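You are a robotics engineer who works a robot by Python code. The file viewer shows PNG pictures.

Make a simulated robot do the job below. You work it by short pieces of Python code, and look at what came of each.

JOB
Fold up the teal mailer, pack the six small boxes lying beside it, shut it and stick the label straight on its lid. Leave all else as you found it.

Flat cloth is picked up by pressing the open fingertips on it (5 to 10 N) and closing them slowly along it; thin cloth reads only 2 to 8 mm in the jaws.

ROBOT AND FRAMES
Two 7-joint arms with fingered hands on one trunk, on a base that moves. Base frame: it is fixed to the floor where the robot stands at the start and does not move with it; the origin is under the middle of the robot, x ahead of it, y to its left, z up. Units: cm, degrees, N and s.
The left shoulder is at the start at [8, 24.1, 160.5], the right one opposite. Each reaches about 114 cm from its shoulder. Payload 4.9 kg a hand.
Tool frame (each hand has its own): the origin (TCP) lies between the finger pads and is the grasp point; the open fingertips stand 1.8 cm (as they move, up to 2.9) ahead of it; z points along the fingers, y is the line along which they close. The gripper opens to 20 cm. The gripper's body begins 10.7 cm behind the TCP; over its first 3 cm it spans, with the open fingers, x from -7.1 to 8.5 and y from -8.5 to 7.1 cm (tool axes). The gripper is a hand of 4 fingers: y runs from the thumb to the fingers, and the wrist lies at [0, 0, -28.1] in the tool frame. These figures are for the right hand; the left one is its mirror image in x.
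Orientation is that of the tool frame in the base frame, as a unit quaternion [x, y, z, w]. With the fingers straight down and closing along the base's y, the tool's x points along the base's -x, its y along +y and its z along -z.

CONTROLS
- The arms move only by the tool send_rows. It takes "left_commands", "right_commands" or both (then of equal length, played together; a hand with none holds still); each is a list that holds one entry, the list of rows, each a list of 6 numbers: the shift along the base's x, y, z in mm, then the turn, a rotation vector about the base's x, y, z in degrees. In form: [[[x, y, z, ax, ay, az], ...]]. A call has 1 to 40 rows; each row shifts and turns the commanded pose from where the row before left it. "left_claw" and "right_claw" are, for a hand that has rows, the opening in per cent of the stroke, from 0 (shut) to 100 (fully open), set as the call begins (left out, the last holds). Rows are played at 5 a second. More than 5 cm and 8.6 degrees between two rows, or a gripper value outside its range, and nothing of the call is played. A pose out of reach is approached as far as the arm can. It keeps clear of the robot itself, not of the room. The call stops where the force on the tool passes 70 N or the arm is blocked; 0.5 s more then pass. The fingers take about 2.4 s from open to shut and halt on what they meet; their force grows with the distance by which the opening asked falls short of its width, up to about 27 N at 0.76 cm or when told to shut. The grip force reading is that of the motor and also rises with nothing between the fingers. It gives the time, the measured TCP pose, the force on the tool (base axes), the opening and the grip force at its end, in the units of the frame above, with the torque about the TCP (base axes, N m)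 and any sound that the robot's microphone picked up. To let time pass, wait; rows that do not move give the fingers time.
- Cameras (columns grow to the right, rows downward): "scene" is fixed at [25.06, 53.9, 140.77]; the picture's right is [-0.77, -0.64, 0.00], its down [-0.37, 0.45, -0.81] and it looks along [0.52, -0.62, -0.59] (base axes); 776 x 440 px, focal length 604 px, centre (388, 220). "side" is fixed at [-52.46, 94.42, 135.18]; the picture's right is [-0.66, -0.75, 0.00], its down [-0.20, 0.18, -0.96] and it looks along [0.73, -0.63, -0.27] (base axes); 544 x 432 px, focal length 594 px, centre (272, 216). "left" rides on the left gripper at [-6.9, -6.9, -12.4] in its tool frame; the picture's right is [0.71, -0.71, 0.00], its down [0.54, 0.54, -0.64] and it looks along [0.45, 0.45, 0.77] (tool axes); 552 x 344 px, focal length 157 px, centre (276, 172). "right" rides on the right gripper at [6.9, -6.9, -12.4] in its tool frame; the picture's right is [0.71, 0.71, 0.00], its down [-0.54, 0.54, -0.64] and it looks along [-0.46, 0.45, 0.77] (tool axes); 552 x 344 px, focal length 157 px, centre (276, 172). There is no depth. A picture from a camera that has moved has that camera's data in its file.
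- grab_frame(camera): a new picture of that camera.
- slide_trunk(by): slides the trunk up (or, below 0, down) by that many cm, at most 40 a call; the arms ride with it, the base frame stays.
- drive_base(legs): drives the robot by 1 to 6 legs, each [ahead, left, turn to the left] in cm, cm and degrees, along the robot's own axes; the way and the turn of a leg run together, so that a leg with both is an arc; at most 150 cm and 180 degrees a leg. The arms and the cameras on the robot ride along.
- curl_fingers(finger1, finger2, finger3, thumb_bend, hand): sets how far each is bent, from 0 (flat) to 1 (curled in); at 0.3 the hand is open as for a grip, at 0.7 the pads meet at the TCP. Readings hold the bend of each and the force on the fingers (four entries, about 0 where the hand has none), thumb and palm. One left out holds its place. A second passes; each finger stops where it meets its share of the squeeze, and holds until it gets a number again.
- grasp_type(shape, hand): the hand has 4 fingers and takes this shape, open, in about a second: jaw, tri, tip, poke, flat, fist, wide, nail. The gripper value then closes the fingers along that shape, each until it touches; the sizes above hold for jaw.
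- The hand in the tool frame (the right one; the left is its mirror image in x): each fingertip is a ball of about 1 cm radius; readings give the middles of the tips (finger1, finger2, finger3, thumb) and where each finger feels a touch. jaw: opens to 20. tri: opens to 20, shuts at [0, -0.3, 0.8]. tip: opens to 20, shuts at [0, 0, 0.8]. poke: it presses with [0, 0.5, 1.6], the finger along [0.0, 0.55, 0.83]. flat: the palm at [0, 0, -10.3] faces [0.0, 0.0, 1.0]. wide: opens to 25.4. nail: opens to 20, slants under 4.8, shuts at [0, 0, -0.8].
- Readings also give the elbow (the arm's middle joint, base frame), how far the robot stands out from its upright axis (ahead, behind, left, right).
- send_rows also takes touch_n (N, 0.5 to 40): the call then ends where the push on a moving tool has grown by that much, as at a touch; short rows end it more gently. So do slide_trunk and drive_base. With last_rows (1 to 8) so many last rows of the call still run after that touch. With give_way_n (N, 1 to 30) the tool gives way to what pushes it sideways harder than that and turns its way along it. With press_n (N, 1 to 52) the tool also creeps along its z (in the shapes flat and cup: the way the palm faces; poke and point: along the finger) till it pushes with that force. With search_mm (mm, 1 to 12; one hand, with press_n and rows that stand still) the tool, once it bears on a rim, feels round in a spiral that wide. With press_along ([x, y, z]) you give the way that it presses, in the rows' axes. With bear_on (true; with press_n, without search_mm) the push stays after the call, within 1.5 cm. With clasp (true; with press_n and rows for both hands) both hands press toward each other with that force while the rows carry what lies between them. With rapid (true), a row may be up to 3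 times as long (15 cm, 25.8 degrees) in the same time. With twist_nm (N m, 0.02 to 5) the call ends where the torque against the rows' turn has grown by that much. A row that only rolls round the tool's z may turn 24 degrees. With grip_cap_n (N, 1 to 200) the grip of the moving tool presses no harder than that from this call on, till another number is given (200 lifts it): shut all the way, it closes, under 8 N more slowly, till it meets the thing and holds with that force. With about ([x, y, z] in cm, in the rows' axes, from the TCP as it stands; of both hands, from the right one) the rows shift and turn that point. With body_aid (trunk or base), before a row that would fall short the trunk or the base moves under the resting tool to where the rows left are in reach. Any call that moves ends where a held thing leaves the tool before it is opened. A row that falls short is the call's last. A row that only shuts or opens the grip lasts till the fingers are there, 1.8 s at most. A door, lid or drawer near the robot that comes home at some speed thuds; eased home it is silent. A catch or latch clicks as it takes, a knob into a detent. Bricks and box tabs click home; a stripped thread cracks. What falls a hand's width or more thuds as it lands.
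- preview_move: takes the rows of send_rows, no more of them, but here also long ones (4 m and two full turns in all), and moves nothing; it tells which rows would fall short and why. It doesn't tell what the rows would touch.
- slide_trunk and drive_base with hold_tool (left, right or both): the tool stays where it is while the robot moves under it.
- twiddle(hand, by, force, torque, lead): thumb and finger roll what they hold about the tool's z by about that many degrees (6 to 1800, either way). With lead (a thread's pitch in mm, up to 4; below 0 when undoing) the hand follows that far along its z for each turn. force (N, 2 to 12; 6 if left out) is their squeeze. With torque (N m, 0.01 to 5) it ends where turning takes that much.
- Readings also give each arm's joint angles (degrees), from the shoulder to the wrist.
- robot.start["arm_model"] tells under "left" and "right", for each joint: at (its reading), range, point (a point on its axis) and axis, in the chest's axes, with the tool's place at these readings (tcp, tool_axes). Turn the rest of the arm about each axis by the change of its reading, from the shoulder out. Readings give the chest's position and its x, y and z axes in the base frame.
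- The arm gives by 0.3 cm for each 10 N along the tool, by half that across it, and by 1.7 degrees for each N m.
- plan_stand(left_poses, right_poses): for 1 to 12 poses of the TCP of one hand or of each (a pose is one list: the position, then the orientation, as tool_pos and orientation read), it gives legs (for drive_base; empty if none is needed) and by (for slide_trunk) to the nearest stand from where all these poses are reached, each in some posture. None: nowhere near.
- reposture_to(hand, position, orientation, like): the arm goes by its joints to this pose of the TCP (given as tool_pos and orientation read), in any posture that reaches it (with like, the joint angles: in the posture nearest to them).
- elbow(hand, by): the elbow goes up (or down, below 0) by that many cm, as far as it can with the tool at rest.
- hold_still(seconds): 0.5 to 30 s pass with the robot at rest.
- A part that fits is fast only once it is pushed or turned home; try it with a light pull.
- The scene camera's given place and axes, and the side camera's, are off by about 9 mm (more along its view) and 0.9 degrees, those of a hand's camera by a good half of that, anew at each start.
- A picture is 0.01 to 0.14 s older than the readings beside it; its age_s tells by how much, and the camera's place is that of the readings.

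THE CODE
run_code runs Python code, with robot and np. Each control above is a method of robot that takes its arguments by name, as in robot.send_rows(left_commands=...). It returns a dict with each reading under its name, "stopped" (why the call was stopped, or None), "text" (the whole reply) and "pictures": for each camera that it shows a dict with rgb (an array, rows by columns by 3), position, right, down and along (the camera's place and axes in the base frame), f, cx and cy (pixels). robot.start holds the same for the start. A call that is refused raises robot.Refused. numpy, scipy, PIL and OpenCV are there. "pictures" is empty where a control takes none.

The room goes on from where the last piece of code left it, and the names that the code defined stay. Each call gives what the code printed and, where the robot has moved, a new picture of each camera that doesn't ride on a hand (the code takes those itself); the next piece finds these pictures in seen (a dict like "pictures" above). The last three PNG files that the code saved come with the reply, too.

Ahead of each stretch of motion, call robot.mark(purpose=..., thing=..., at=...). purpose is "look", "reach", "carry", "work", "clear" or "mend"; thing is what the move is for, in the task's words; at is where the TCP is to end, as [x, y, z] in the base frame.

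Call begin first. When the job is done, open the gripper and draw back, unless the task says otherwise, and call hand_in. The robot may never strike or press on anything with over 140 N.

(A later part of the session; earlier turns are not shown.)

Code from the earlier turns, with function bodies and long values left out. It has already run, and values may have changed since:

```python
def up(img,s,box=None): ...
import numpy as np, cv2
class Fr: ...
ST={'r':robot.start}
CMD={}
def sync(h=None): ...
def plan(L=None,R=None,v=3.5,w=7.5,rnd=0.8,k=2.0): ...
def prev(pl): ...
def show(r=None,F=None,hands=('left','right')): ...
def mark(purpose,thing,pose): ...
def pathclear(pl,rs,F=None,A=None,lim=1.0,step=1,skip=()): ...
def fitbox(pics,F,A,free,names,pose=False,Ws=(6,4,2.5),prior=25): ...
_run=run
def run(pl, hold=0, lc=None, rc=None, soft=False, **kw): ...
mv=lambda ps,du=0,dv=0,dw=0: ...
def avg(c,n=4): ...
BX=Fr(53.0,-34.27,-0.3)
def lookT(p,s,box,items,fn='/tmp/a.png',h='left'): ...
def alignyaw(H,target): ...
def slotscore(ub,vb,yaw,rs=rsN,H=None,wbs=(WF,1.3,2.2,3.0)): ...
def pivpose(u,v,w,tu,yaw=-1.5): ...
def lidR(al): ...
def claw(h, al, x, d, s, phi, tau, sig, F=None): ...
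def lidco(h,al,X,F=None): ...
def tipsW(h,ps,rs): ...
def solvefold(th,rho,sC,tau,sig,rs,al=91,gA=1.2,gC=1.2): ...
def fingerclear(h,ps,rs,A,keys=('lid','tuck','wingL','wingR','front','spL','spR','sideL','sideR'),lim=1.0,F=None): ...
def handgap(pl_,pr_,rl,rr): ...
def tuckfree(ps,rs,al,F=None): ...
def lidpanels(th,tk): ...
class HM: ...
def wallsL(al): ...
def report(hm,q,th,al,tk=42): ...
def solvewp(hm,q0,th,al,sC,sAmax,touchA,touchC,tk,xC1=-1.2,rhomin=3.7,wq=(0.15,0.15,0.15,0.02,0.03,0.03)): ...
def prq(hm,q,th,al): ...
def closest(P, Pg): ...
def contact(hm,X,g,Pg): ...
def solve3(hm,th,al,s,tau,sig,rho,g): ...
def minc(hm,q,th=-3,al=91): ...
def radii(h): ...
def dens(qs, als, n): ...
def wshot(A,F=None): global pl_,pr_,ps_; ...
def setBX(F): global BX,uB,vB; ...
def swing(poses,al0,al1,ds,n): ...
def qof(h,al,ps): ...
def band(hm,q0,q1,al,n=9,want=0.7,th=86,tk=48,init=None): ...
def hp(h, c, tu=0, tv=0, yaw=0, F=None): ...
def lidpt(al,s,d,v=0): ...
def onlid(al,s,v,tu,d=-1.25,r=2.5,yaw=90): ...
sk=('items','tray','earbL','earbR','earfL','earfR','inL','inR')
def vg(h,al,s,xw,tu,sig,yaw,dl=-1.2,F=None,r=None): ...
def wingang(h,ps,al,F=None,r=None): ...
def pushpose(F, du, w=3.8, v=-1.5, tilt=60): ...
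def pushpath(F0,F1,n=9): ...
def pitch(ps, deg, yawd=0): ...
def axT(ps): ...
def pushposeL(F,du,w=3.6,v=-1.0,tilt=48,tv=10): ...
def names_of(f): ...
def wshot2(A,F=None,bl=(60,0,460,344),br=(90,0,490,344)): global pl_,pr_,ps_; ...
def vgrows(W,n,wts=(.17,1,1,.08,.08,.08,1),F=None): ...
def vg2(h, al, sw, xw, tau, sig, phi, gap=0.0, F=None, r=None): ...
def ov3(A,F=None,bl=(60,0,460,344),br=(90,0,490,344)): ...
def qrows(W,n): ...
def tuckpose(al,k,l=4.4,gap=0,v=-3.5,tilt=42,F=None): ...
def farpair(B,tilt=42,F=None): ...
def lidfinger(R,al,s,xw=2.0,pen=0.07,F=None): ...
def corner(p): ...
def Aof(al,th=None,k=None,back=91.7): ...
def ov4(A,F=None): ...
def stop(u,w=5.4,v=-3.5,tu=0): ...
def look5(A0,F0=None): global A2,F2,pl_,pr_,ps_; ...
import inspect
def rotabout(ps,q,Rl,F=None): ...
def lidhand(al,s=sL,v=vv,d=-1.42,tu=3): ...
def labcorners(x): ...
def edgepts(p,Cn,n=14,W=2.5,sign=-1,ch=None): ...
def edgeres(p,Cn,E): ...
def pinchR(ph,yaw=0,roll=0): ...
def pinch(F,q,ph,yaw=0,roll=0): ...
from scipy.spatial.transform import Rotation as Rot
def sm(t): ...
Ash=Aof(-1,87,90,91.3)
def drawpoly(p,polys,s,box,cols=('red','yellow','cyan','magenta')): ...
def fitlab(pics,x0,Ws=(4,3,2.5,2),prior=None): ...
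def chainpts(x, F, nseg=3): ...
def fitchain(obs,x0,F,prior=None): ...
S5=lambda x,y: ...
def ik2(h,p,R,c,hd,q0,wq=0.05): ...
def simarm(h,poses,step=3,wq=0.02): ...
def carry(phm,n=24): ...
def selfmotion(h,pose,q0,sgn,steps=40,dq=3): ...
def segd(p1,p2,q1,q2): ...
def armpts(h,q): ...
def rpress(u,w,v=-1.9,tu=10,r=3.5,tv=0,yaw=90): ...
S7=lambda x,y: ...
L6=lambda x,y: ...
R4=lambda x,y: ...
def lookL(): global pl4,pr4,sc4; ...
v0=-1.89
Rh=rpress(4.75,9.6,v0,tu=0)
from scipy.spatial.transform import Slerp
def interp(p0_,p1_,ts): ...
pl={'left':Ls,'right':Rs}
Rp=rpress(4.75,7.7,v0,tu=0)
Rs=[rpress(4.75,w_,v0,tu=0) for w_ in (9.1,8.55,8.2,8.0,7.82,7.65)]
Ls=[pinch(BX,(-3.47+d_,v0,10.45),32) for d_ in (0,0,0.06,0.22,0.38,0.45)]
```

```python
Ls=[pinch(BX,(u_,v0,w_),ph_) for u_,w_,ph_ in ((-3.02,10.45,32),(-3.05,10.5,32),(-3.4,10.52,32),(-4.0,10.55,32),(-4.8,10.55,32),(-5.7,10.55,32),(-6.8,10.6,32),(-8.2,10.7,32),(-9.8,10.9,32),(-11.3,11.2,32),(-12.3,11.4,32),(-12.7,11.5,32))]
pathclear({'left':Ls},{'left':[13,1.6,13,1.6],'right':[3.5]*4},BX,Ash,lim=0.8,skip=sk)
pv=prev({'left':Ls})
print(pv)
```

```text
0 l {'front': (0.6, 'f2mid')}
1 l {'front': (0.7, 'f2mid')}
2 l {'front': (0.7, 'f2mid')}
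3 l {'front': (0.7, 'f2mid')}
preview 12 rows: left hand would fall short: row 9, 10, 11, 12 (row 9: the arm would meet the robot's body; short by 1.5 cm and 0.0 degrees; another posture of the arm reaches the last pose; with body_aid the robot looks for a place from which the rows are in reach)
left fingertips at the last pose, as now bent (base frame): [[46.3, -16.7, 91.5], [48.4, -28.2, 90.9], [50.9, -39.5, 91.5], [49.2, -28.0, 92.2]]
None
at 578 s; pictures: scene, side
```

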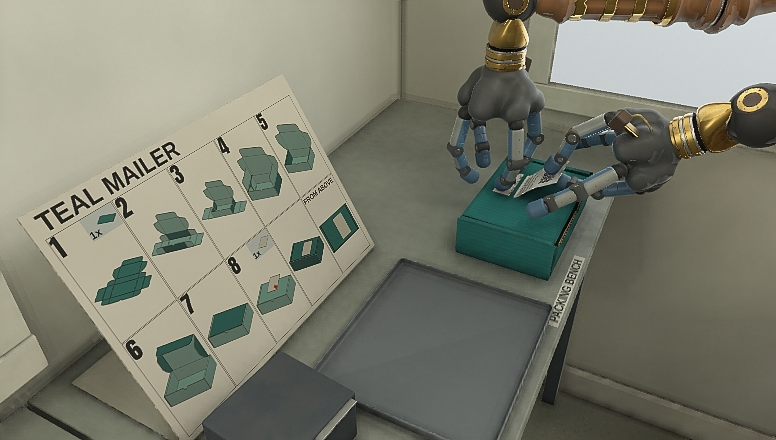

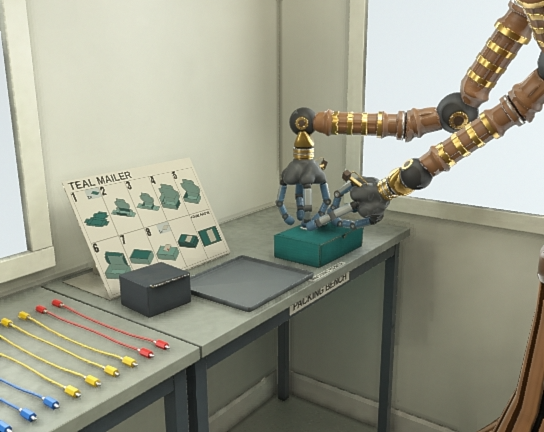

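```python
Ls=[pinch(BX,(u_,v0+dv_,w_),ph_) for u_,dv_,w_,ph_ in ((-3.02,0,10.45,32),(-3.05,0,10.5,32),(-3.4,0,10.52,32),(-4.0,0,10.55,32),(-4.8,0,10.55,32),(-5.7,0,10.55,32),(-6.6,0,10.6,32),(-7.3,0.1,10.65,32),(-7.6,0.2,10.7,32))]
mark('clear','label',Ls[-1])
r=run({'left':Ls},lc=7,soft=True)
show(F=BX)
lookL()
```

```text
>> ['left_touch: [-, [0.06, 0.67, 0.55], -, -]', 'right_touch: [[3.28, -0.7, 2.03], [-0.7, 3.27, 2.02], -, -]']
t 581.2 stopped None | chest [-0.35, -28.85, 158.81] [('left_touch', [None, [0.06, 0.67, 0.55], None, None]), ('right_touch', [[3.28, -0.7, 2.03], [-0.7, 3.27, 2.02], None, None])]
  left tcp [-8.39 -1.71 10.88] err [-0.11 -0.02 -0.24] 0.4 F [-0.5  0.3 -0.3] M [-0.   -0.02 -0.01] w 1.53 ff [0.0, 0.8, 0.1, 0.0, 0.0, 0.0]
     tips [[-9.5, 12.9, 11.6], [-8.6, -1.7, 9.2], [-9.4, -16.3, 11.5], [-6.9, -1.7, 11.9]] q [78, -66, -37, 92, 73, -20, 43] elbowT [ -4. -43.  57.]
  right tcp [ 7.   -1.84  8.73] err [-0.22  0.05  0.28] 0.4 F [-3.6 -1.   8.2] M [-0.03  0.21  0.03] w 5.02 ff [4.2, 3.8, 0.1, 0.0, 0.0, 0.1]
     tips [[4.6, -4.4, 7.9], [4.7, 0.7, 7.9], [9.5, 0.6, 7.8], [9.5, -4.3, 7.8]] q [14, 26, -42, 71, 17, -92, -109] elbowT [ 24. -55.  40.]
pinch [-7.71 -1.7  10.45] [0.08 7.31 0.15]
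at 581 s; pictures: scene, side, a.png, b.png, c.png
```

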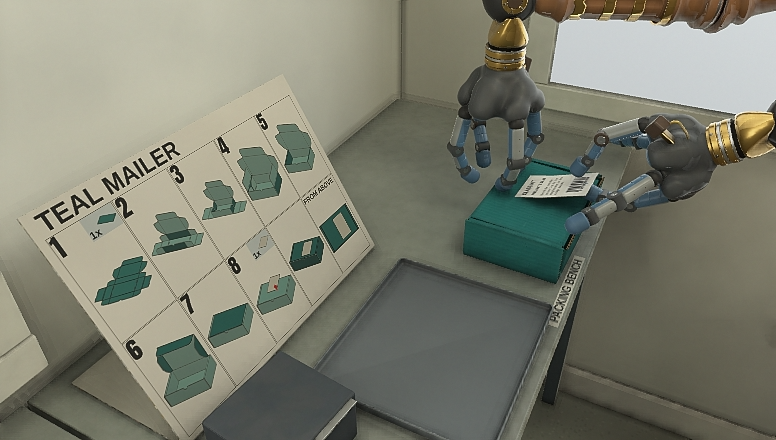

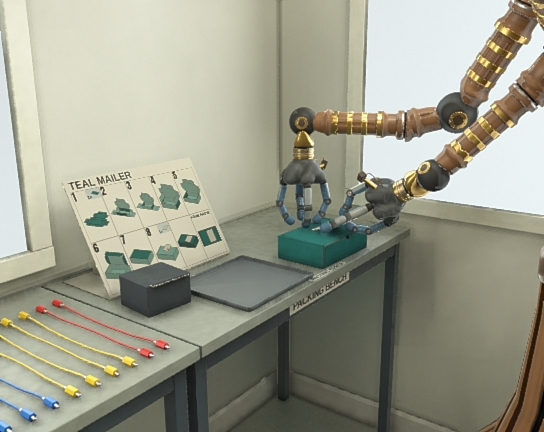

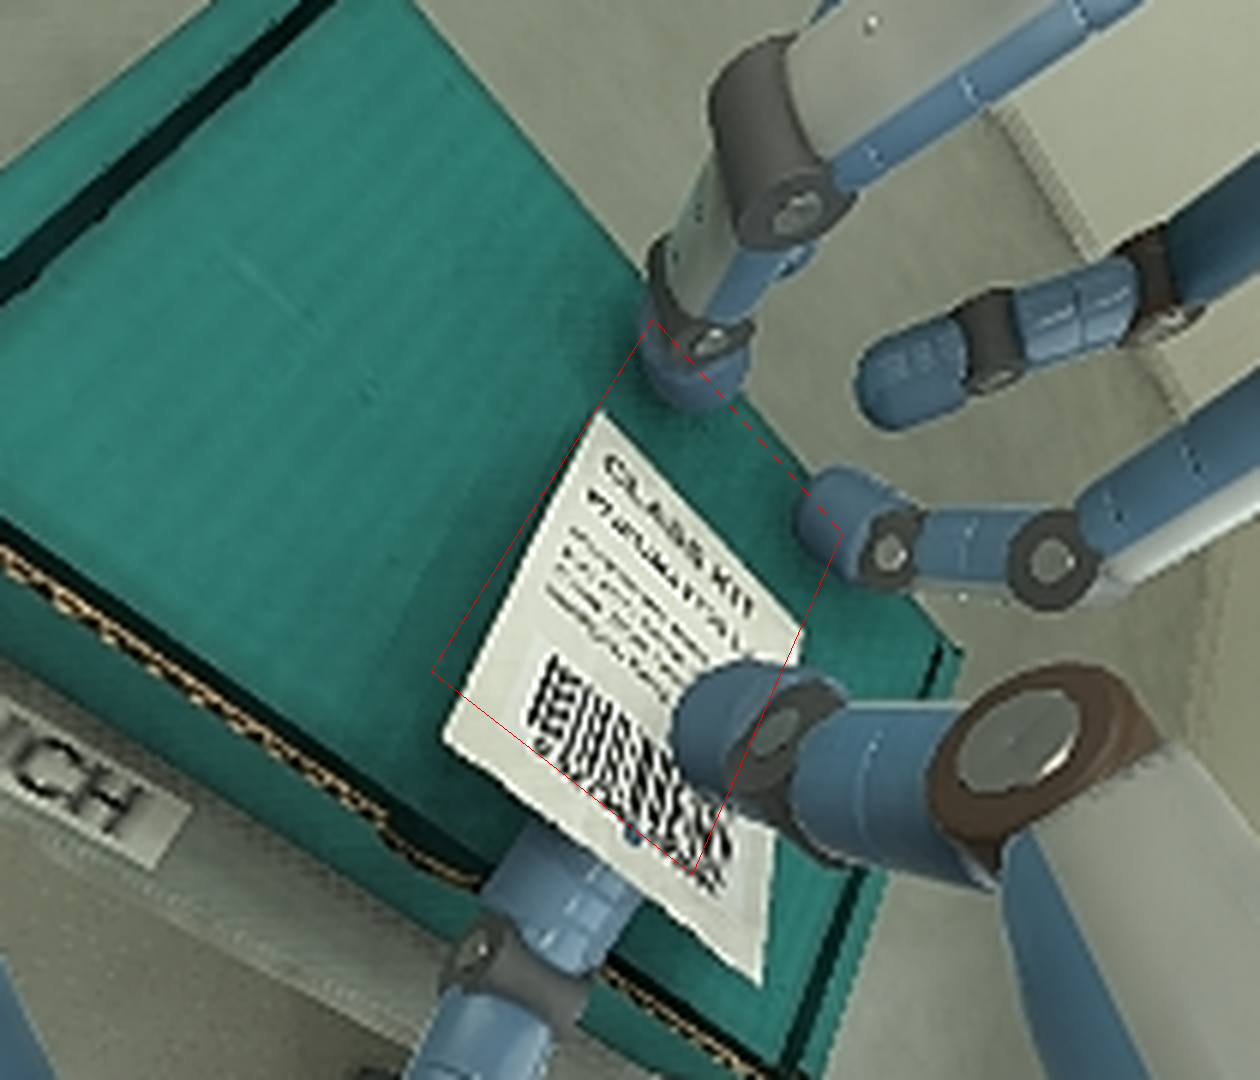

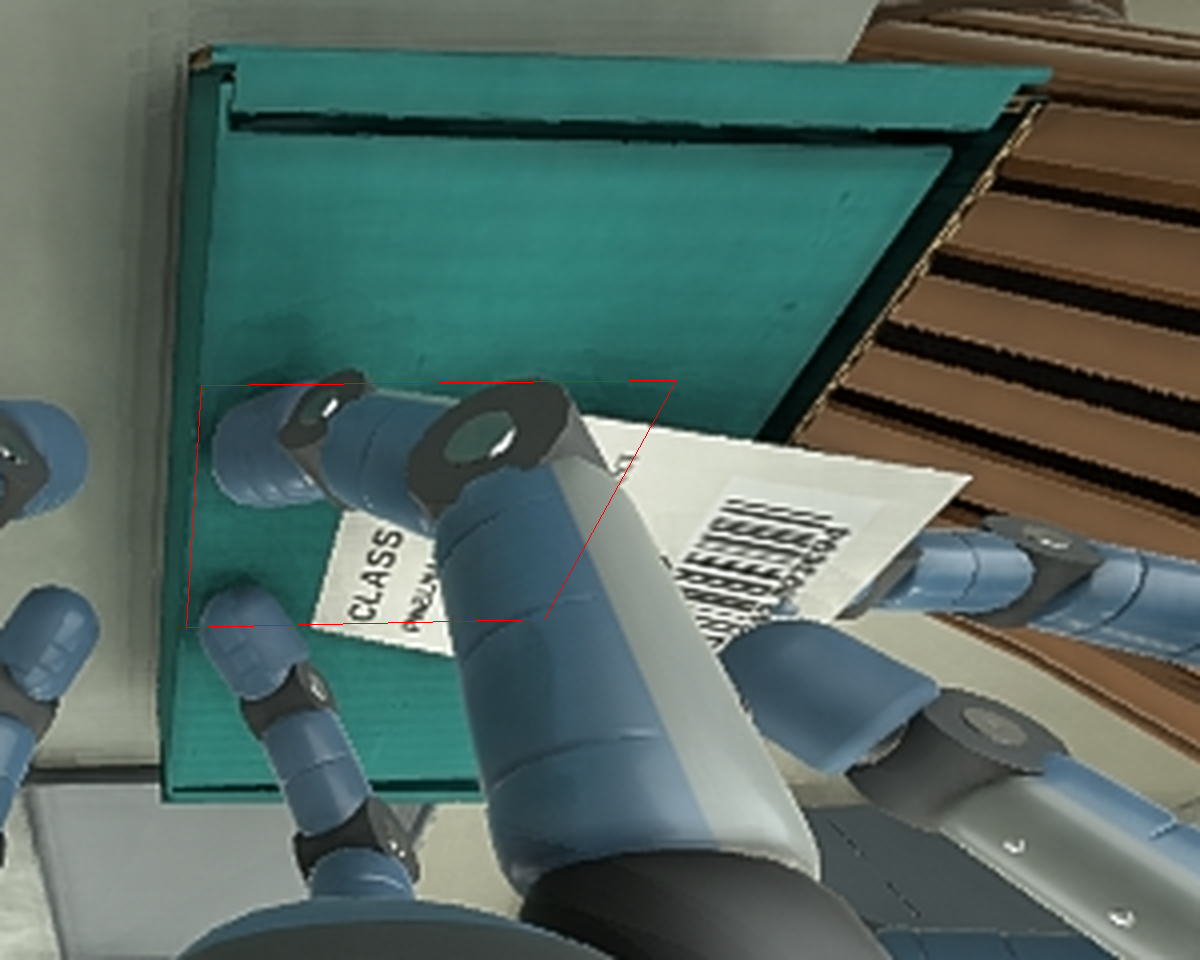

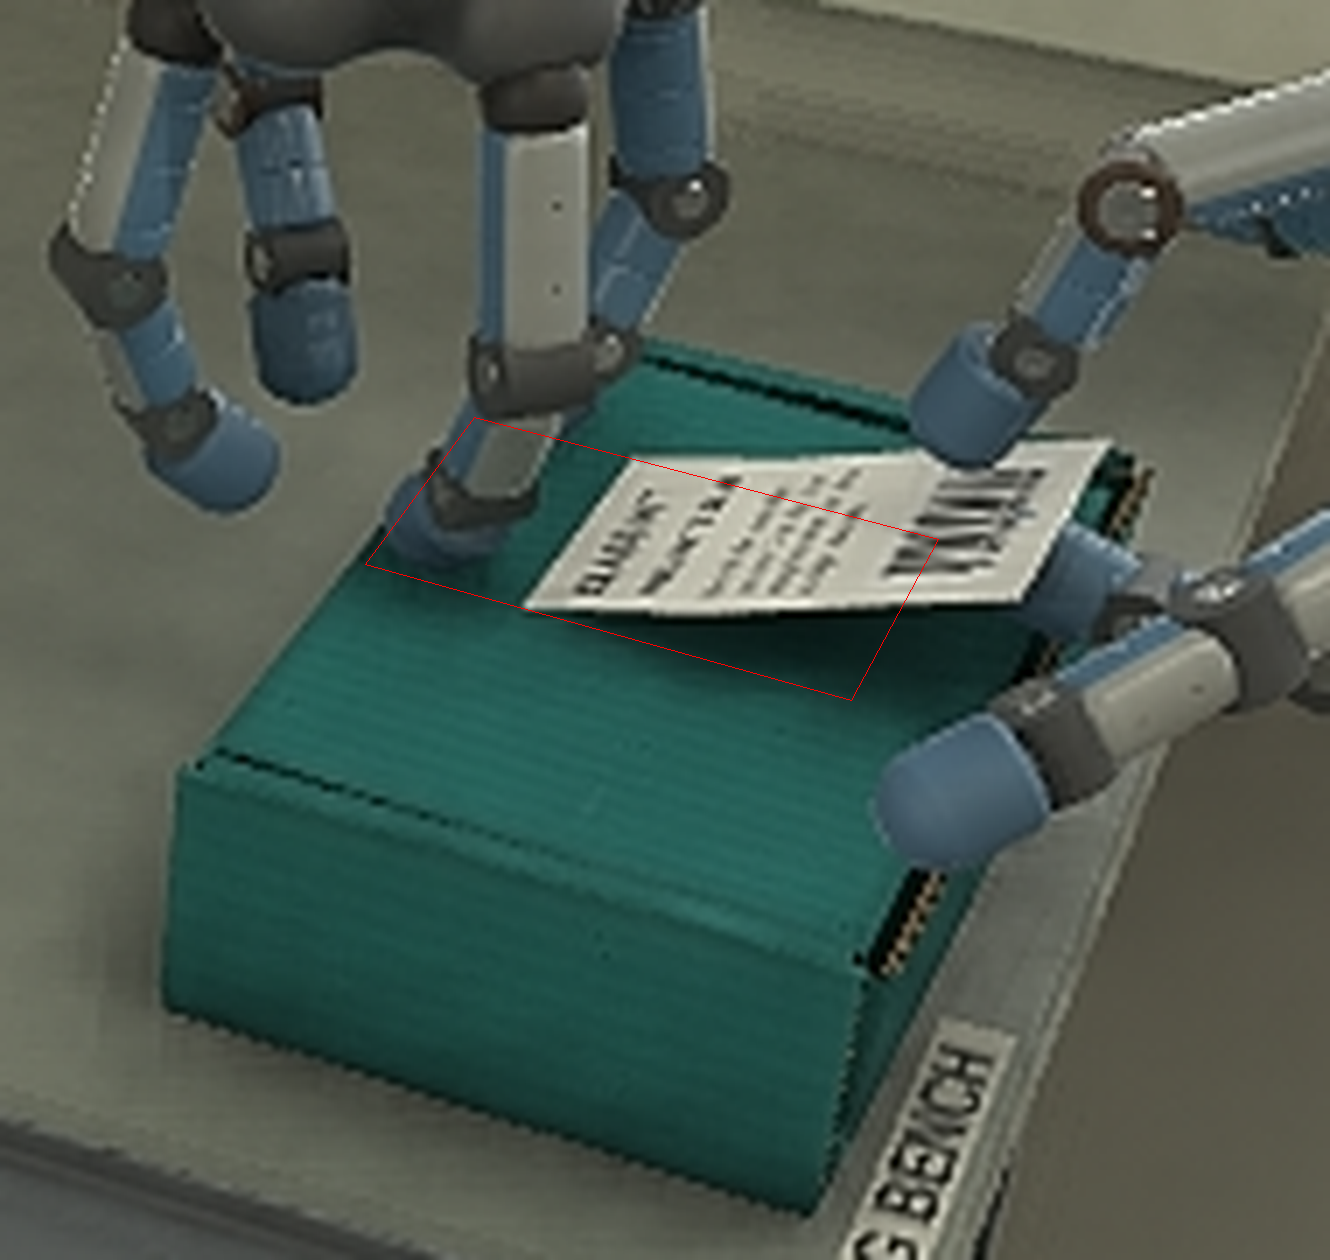

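```python
print(ST['r']['text'])
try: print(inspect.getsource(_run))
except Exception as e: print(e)
pl5_=avg('left',6)
up(pl5_['rgb'],14,(235,115,325,200)).save('/tmp/a.png')
sd5=avg('side',8); up(sd5['rgb'],12,(275,185,385,270)).save('/tmp/b.png')
sc5=avg('scene',8); up(sc5['rgb'],12,(505,145,615,235)).save('/tmp/c.png')
```

```text
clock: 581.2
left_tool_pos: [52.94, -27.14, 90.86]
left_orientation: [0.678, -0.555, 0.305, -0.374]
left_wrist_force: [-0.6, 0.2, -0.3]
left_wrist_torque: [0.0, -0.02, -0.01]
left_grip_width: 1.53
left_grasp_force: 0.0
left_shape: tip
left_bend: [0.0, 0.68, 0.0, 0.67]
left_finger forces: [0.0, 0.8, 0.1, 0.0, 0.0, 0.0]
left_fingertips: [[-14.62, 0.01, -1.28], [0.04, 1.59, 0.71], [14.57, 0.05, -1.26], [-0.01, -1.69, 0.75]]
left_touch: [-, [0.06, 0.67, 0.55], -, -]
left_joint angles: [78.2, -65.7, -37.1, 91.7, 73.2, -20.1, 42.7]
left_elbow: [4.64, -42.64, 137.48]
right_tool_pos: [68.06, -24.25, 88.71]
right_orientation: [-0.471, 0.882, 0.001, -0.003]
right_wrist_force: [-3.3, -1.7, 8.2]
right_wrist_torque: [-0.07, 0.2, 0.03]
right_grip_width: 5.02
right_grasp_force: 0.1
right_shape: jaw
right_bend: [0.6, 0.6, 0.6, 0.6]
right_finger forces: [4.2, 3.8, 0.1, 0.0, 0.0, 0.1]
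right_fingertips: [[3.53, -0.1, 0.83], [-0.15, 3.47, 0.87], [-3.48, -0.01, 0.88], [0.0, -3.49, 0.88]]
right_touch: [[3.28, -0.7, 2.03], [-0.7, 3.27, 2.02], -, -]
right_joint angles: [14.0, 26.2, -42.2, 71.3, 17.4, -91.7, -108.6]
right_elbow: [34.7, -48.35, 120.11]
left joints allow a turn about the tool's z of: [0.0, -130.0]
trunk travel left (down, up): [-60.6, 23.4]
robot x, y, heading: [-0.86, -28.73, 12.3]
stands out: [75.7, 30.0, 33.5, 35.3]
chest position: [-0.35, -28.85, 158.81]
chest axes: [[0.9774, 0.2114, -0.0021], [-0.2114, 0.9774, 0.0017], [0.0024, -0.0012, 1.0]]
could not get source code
at 581 s; pictures: a.png, b.png, c.png
```

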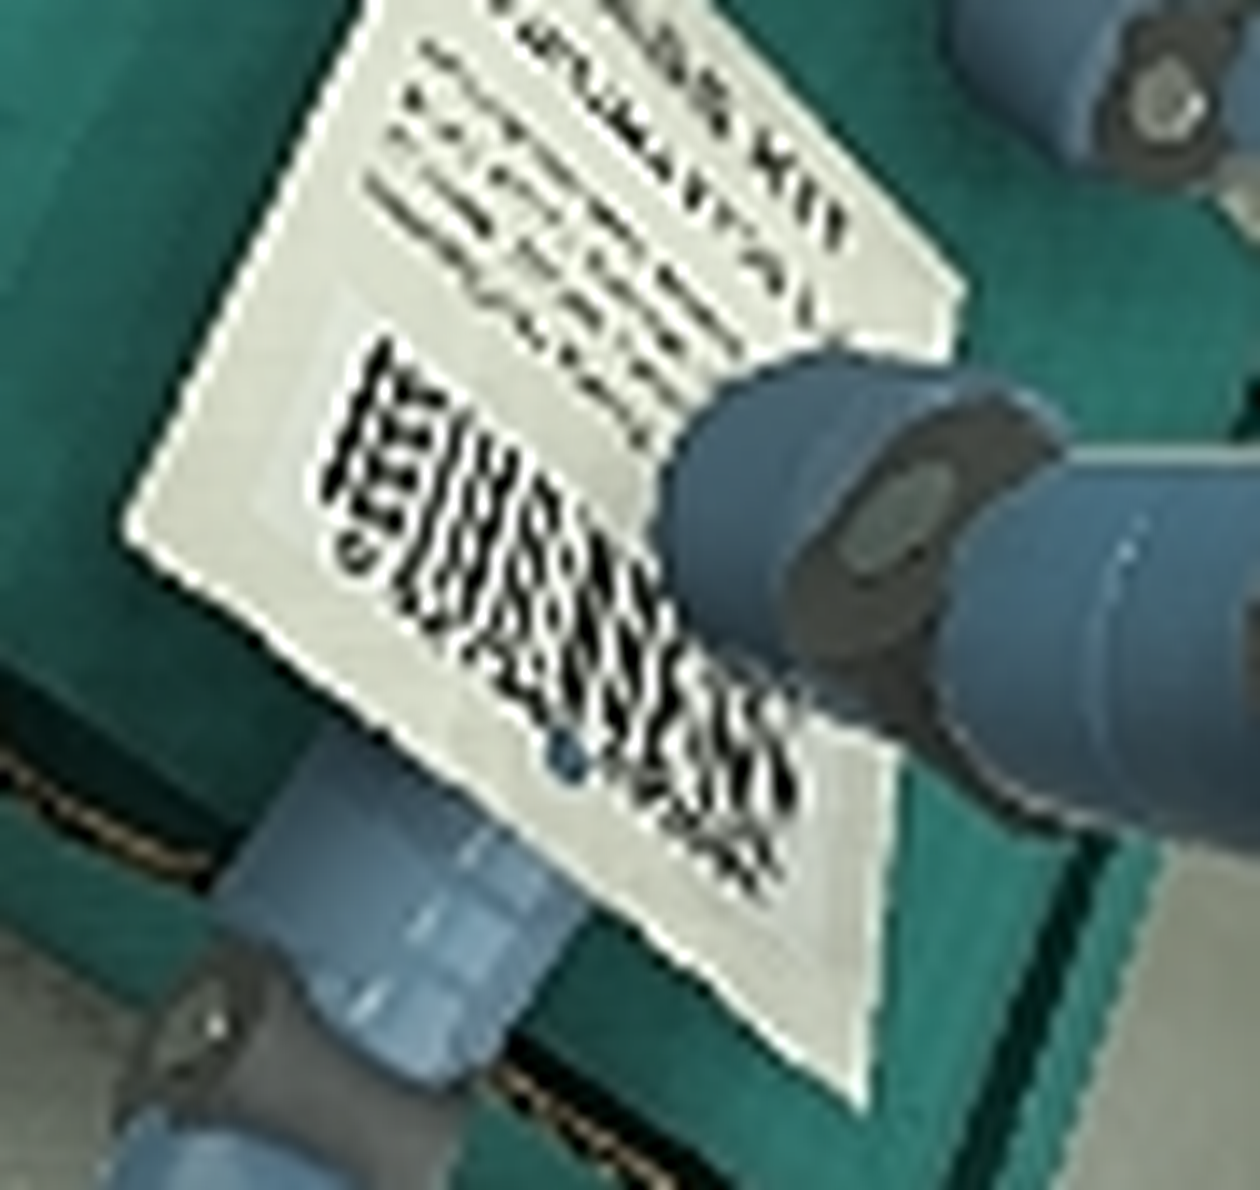

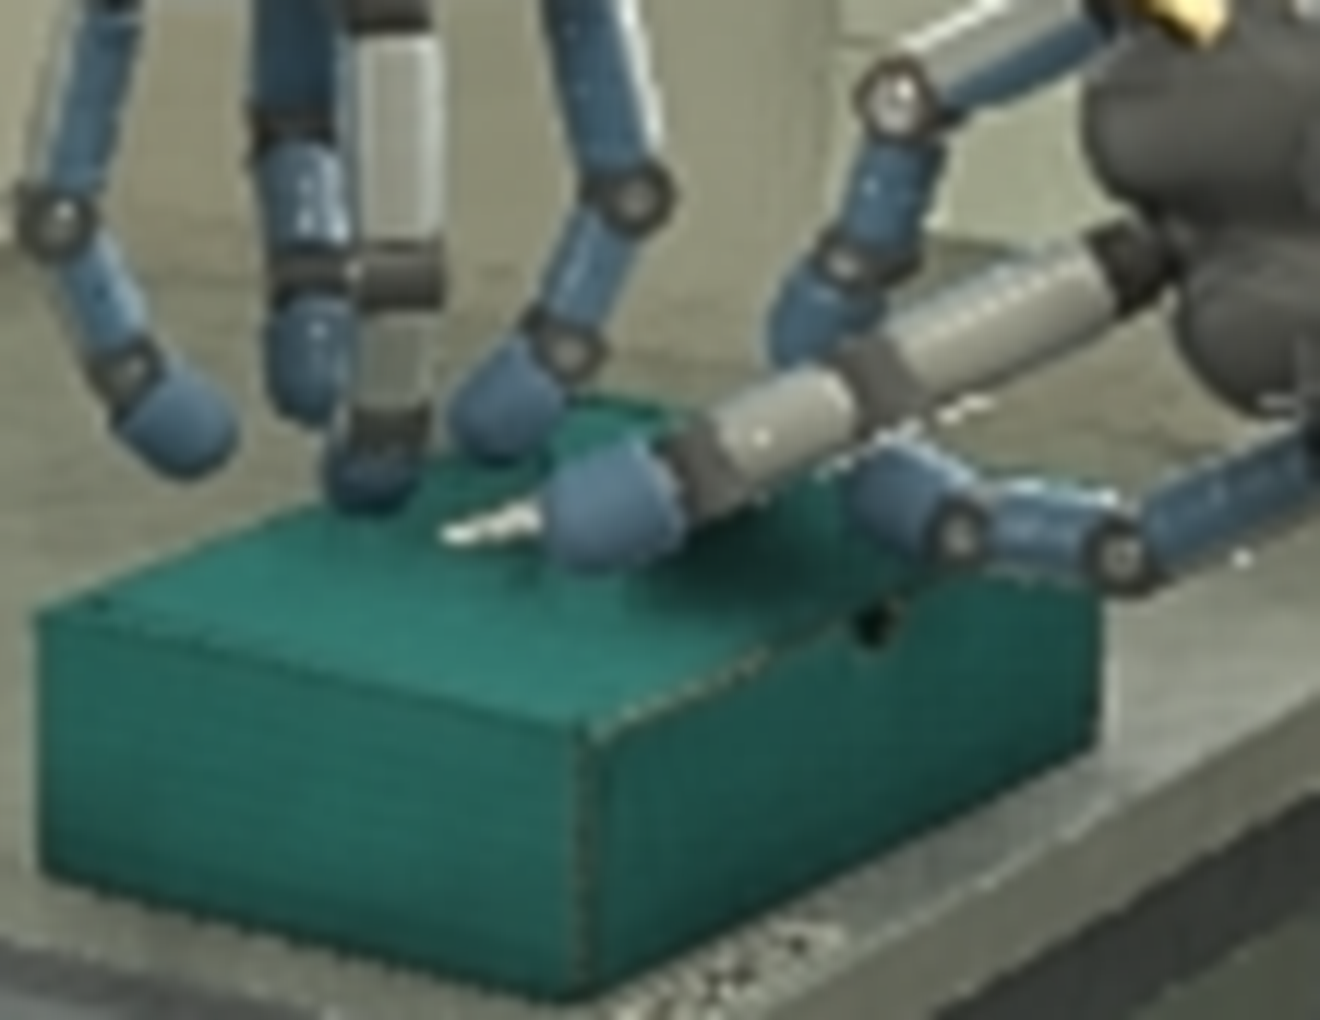

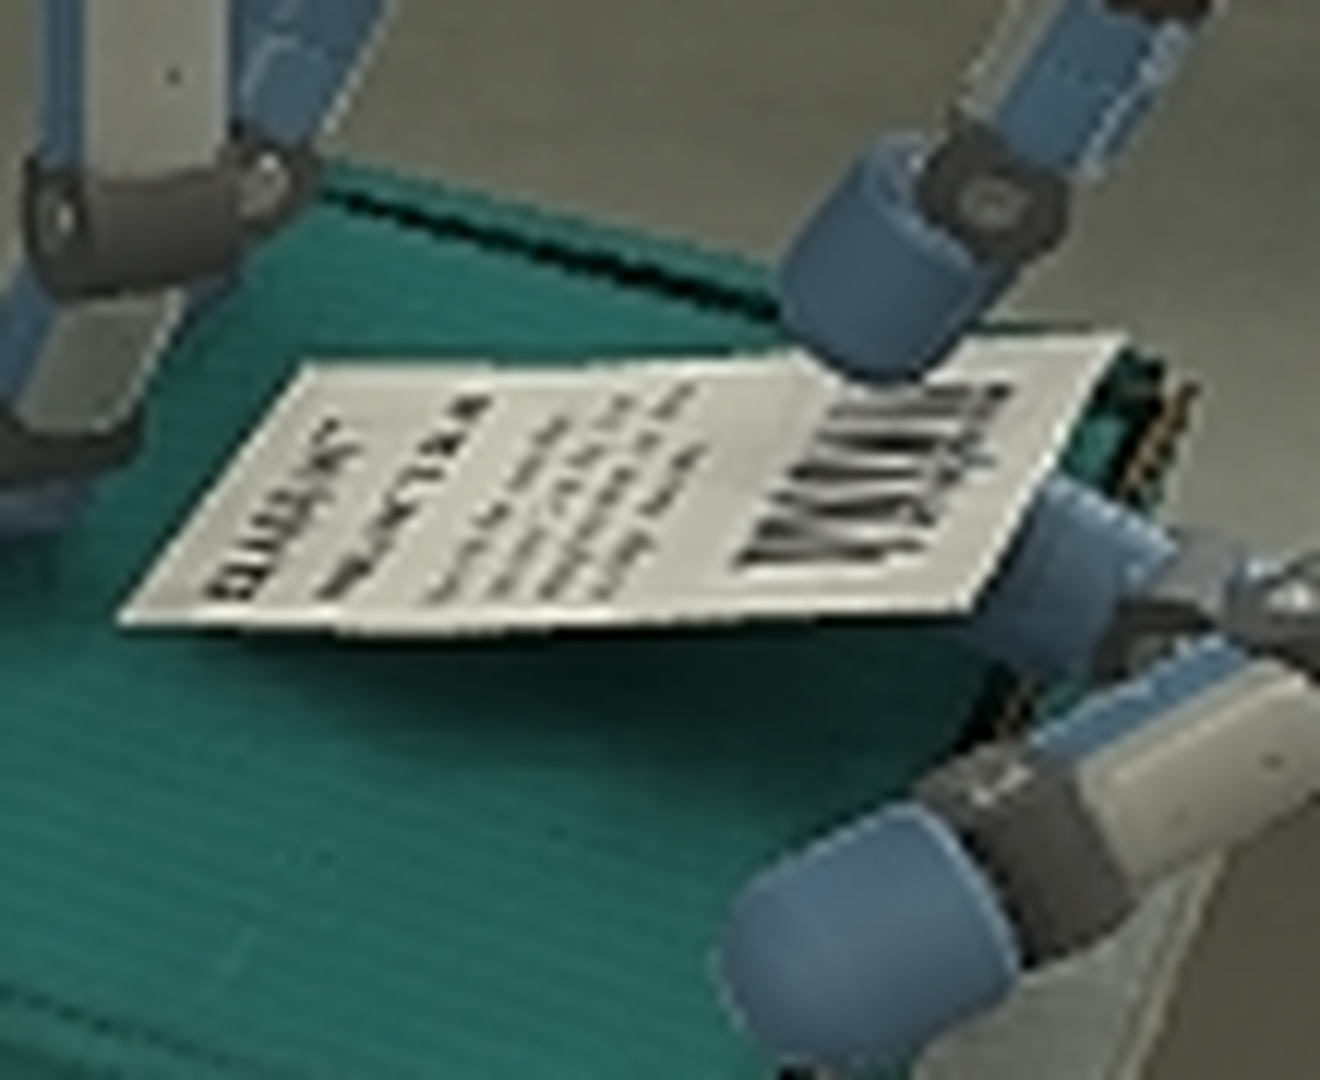

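```python
F2,A2=fitbox([avg('right',4),avg('left',4),sc5],Fr(BX.a-1.5,BX.b,BX.h),Aof(-1,87,90,91.2)|{'front':87},['back','front'],['front','sideL','sideR','spR','spL','back'],pose=True,Ws=(6,4,2.5))
Lp=mv(CMD['left'],0.02,0,0.02)
mark('mend','label',Lp)
t0=ST['r']['clock']
r=run({'left':[Lp]*3},lc=0,grip_cap_n=10)
print(r['clock']-t0,r['left_grip_width'],r['left_fingertips'],r['left_finger forces'])
show(F=BX)
lookL()
```

```text
fit {'back': (86.9, 0.5), 'front': (94.2, 1.3), 'a': (53.1, 0.0), 'b': (-36.0, 0.0), 'h': (-1.3, 0.2)} 161 0.93
  >> ['left_mean force: [0.17, -0.39, -0.03]', 'left_touch: [-, [-0.04, 0.31, 0.51], -, [0.01, 0.18, 0.55]]', 'right_mean force: [-1.43, 0.13, 6.14]', 'right_touch: [[3.16, -0.55, 1.86], [-0.58, 3.23, 1.92], -, -]']
2.099999999999909 0.75 [[-11.96, 0.02, 0.41], [-0.03, 0.93, 0.49], [12.14, 0.05, 0.35], [-0.05, -0.56, 0.49]] [0.0, 4.6, 0.0, 0.0, 5.2, 0.0]
t 583.3 stopped None | chest [-0.3, -28.83, 158.81] [('left_touch', [None, [-0.04, 0.31, 0.51], None, [0.01, 0.18, 0.55]]), ('right_touch', [[3.16, -0.55, 1.86], [-0.58, 3.23, 1.92], None, None])]
  left tcp [-8.37 -1.69 10.91] err [-0.11 -0.   -0.23] 0.4 F [ 0.1  0.5 -0.2] M [ 0.01 -0.01 -0.03] w 0.75 ff [0.0, 4.6, 0.0, 0.0, 5.2, 0.0]
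     tips [[-8.1, 10.3, 10.7], [-8.5, -1.7, 9.9], [-8.1, -13.8, 10.6], [-7.7, -1.6, 11.1]] q [78, -66, -37, 92, 73, -20, 43] elbowT [ -5. -43.  57.]
  right tcp [ 7.16 -1.81  8.59] err [-0.06  0.08  0.14] 0.4 F [-0.8  0.5  7.1] M [0.01 0.13 0.  ] w 5.04 ff [3.2, 3.0, 0.0, 0.0, 0.1, 0.0]
     tips [[4.8, -4.2, 7.8], [4.7, 0.6, 7.8], [9.6, 0.6, 7.7], [9.6, -4.3, 7.7]] q [14, 26, -42, 71, 17, -92, -108] elbowT [ 24. -55.  40.]
pinch [-7.69 -1.69 10.48] [0.15 7.37 0.2 ]
at 583 s; pictures: scene, side, a.png, b.png, c.png
```

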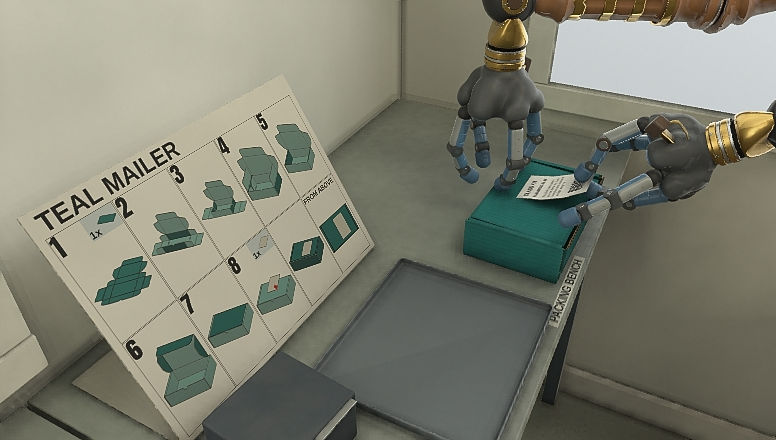

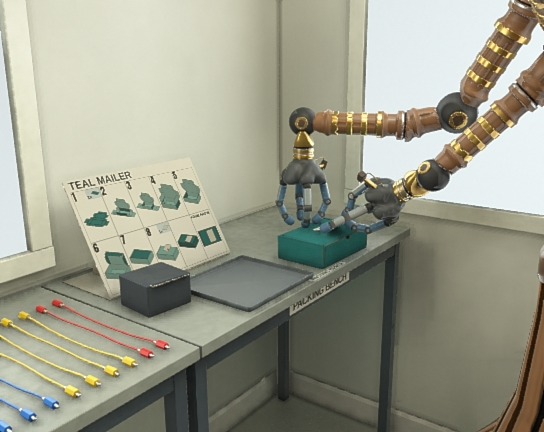

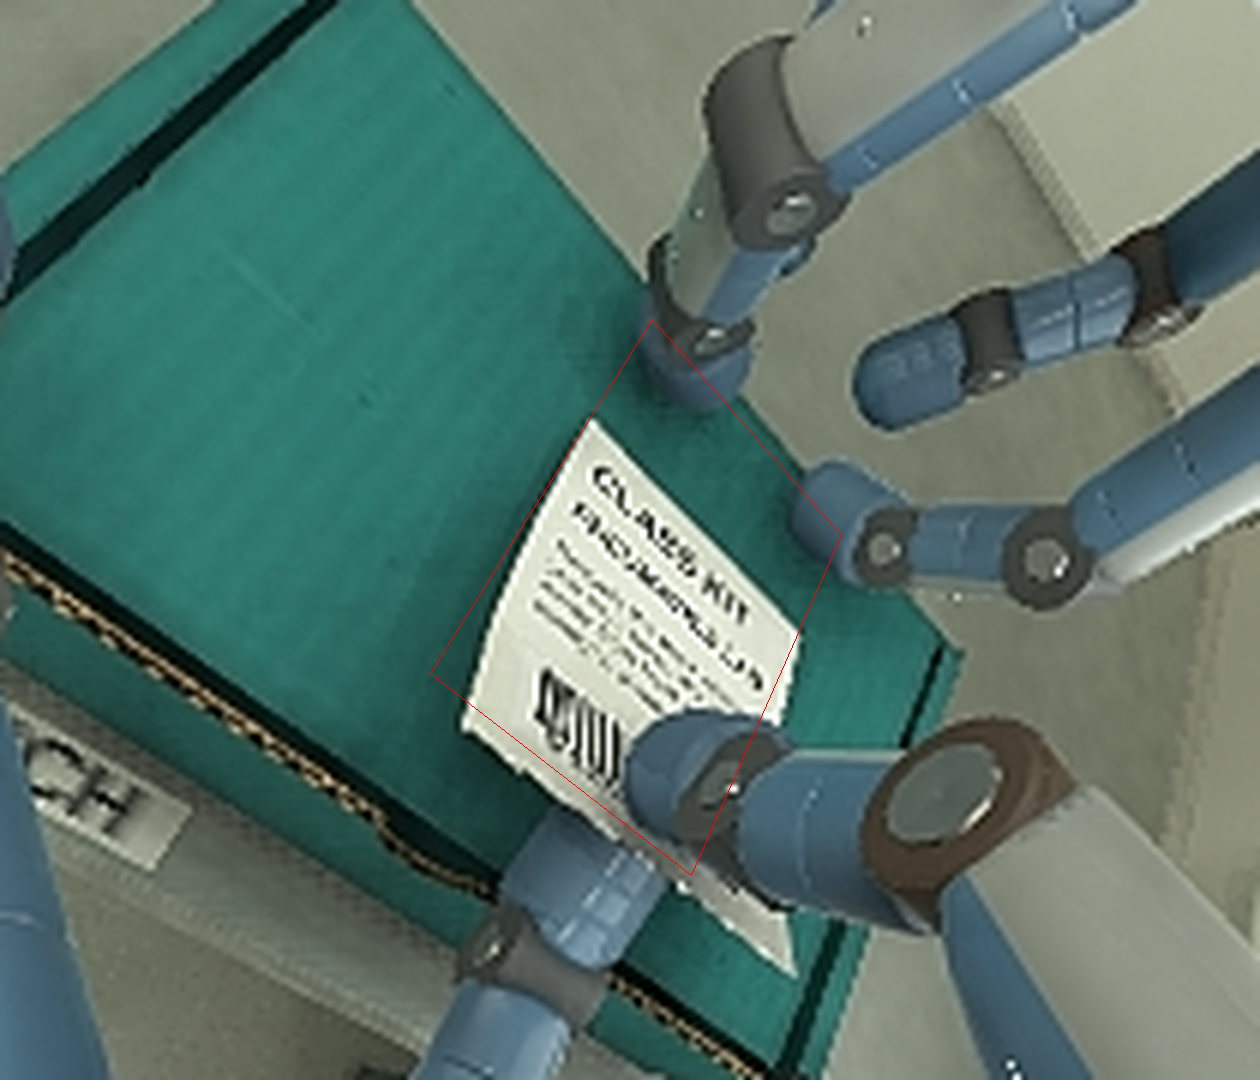

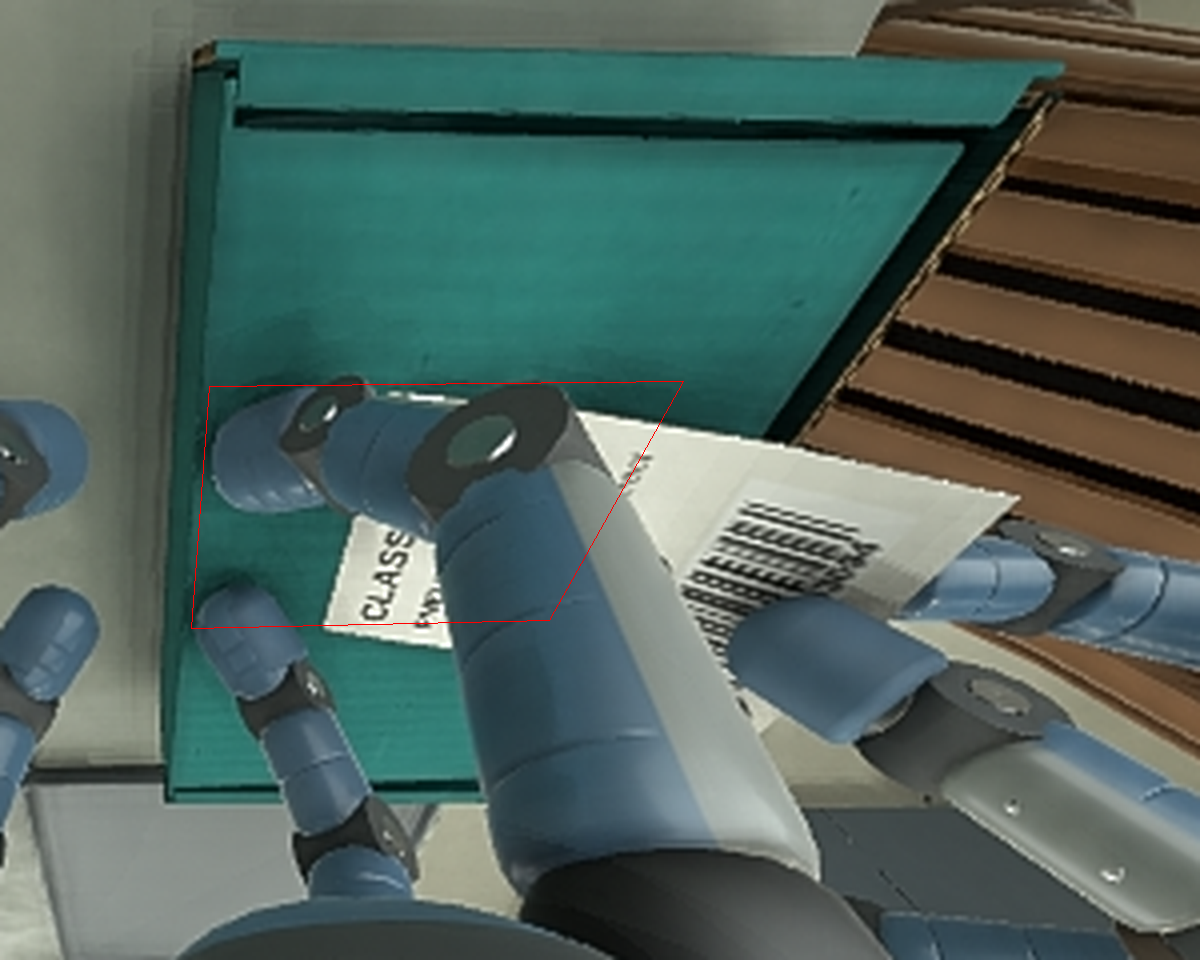

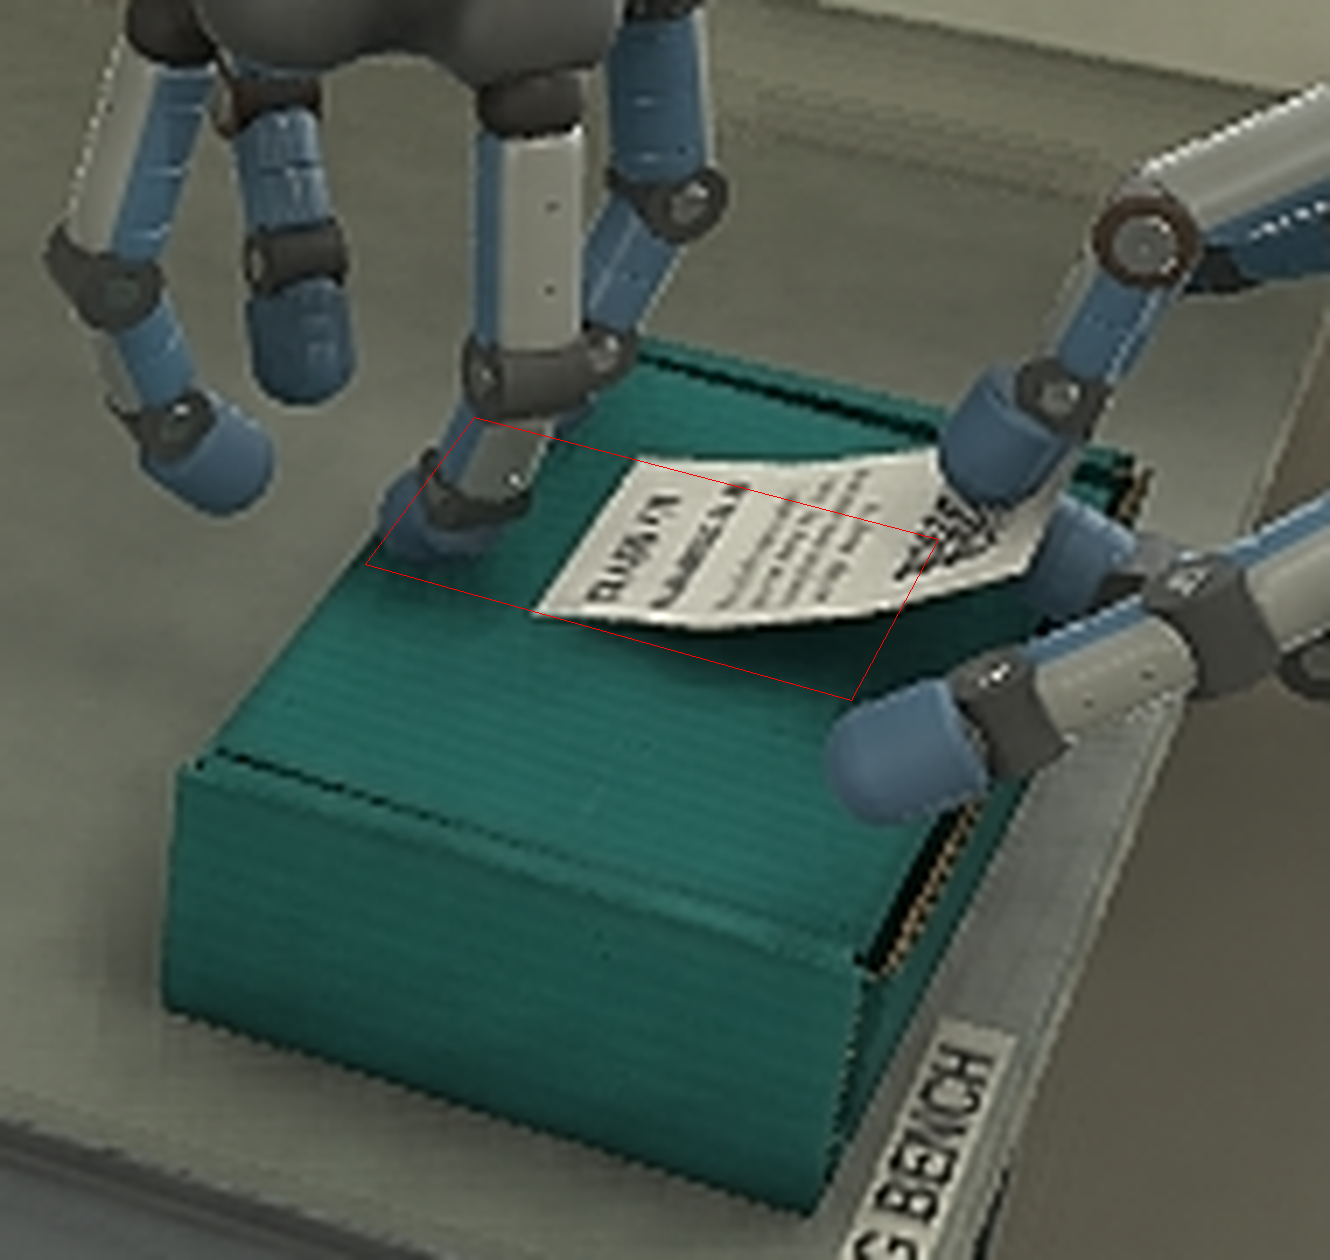

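```python
sync('left')
Lk=[(-7.55,10.9,31.5),(-7.2,11.7,30.3),(-6.75,12.7,28.6),(-6.2,13.45,27),(-5.6,13.7,26),(-4.95,13.75,25.5),(-4.25,13.75,25.2),(-3.5,13.7,25),(-2.8,13.65,25),(-2.15,13.6,25),(-1.65,13.5,25),(-1.42,13.45,25)]
Ls=[pinch(BX,(u_,-1.8,w_),ph_,-0.5*i/11) for i,(u_,w_,ph_) in enumerate(Lk)]
Rk=[(0,0),(0,0),(0.1,0),(0.6,0),(1.4,0),(2.2,0),(2.7,0),(2.75,0.6),(2.8,1.7),(2.95,2.8),(3.1,3.5),(3.15,3.7)]
Rs=[mv(CMD['right'],a_,0,b_) for a_,b_ in Rk]
pl={'left':Ls,'right':Rs}
prev(pl)
```

```text
preview 12 rows: every row is in reach
left fingertips at the last pose, as now bent (base frame): [[57.3, -14.0, 93.7], [59.2, -25.9, 92.8], [61.8, -37.7, 93.8], [59.9, -25.8, 94.3]]
right fingertips at the last pose, as now bent (base frame): [[69.3, -26.4, 91.3], [68.4, -21.7, 91.3], [73.2, -20.6, 91.3], [74.1, -25.5, 91.3]]
at 583 s; pictures: scene, side
```

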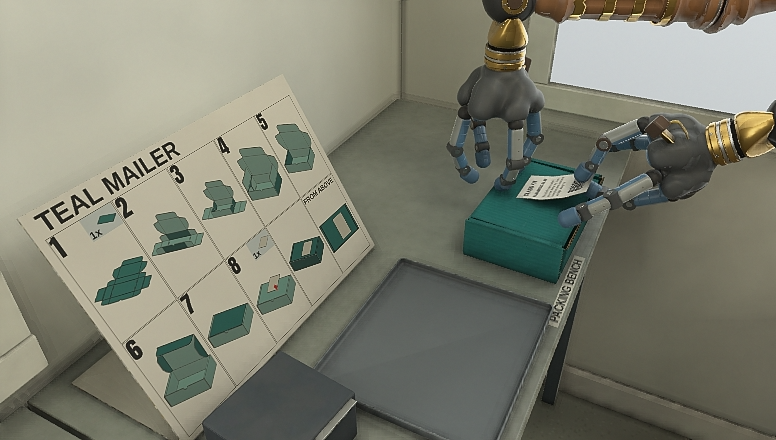

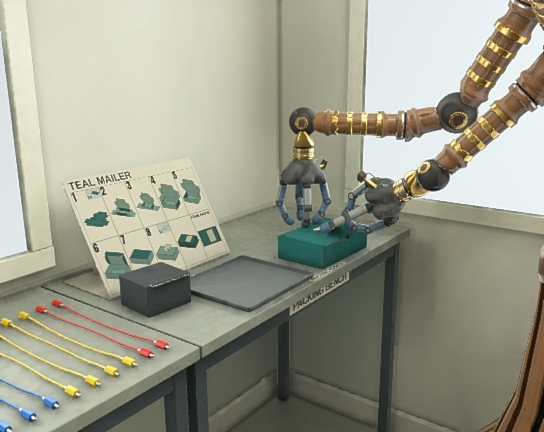

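```python
mark('mend','label',Ls[-1])
r=run(pl)
show(F=BX)
print(r['left_grip_width'],r['left_fingertips'])
pics_=[avg('right',4),avg('left',4),avg('scene',6)]
F2,A2=fitbox(pics_,Fr(BX.a+1.0,BX.b,BX.h-0.5),Aof(-1,87,90,91.2)|{'front':87},['back','front'],['front','sideL','sideR','spR','spL','back'],pose=True,Ws=(6,4,2.5))
BXprev=BX; setBX(F2)
lookL()
```

```text
>> ['left_touch: [-, [-0.01, 0.3, 0.53], -, [0.0, 0.23, 0.55]]']
t 586.2 stopped None | chest [-0.33, -28.72, 158.74] [('left_touch', [None, [-0.01, 0.3, 0.53], None, [0.0, 0.23, 0.55]])]
  left tcp [-2.04 -1.68 13.89] err [0.1  0.11 0.1 ] 0.3 F [ 0.2  0.5 -0.1] M [-0.   -0.02  0.02] w 0.65 ff [0.1, 4.7, 0.0, 0.0, 5.4, 0.1]
     tips [[-1.4, 9.9, 13.7], [-2.0, -1.6, 12.8], [-1.5, -13.4, 13.5], [-1.3, -1.7, 14.1]] q [77, -59, -46, 88, 86, -17, 36] elbowT [ -4. -40.  53.]
  right tcp [10.35 -1.82 12.12] err [-0.02  0.07 -0.03] 0.4 F [-0.1 -0.7 -1.1] M [0.02 0.02 0.03] w 5.08 ff [0.0, 0.0, 0.1, 0.0, 0.1, 0.1]
     tips [[7.9, -4.3, 11.3], [7.9, 0.6, 11.3], [12.8, 0.6, 11.2], [12.8, -4.3, 11.2]] q [12, 30, -41, 70, 19, -94, -108] elbowT [ 27. -54.  42.]
0.65 [[-11.59, -0.07, 0.59], [-0.03, 0.93, 0.49], [11.72, 0.05, 0.72], [0.0, -0.5, 0.58]]
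fit {'back': (107.3, 0.8), 'front': (87.3, 1.1), 'a': (56.0, 0.1), 'b': (-36.1, 0.0), 'h': (0.2, 0.2)} 85 1.24
pinch [-2.8  -1.53 13.55] [ 0.16 -0.03 -1.1 ]
at 586 s; pictures: scene, side, a.png, b.png, c.png
```

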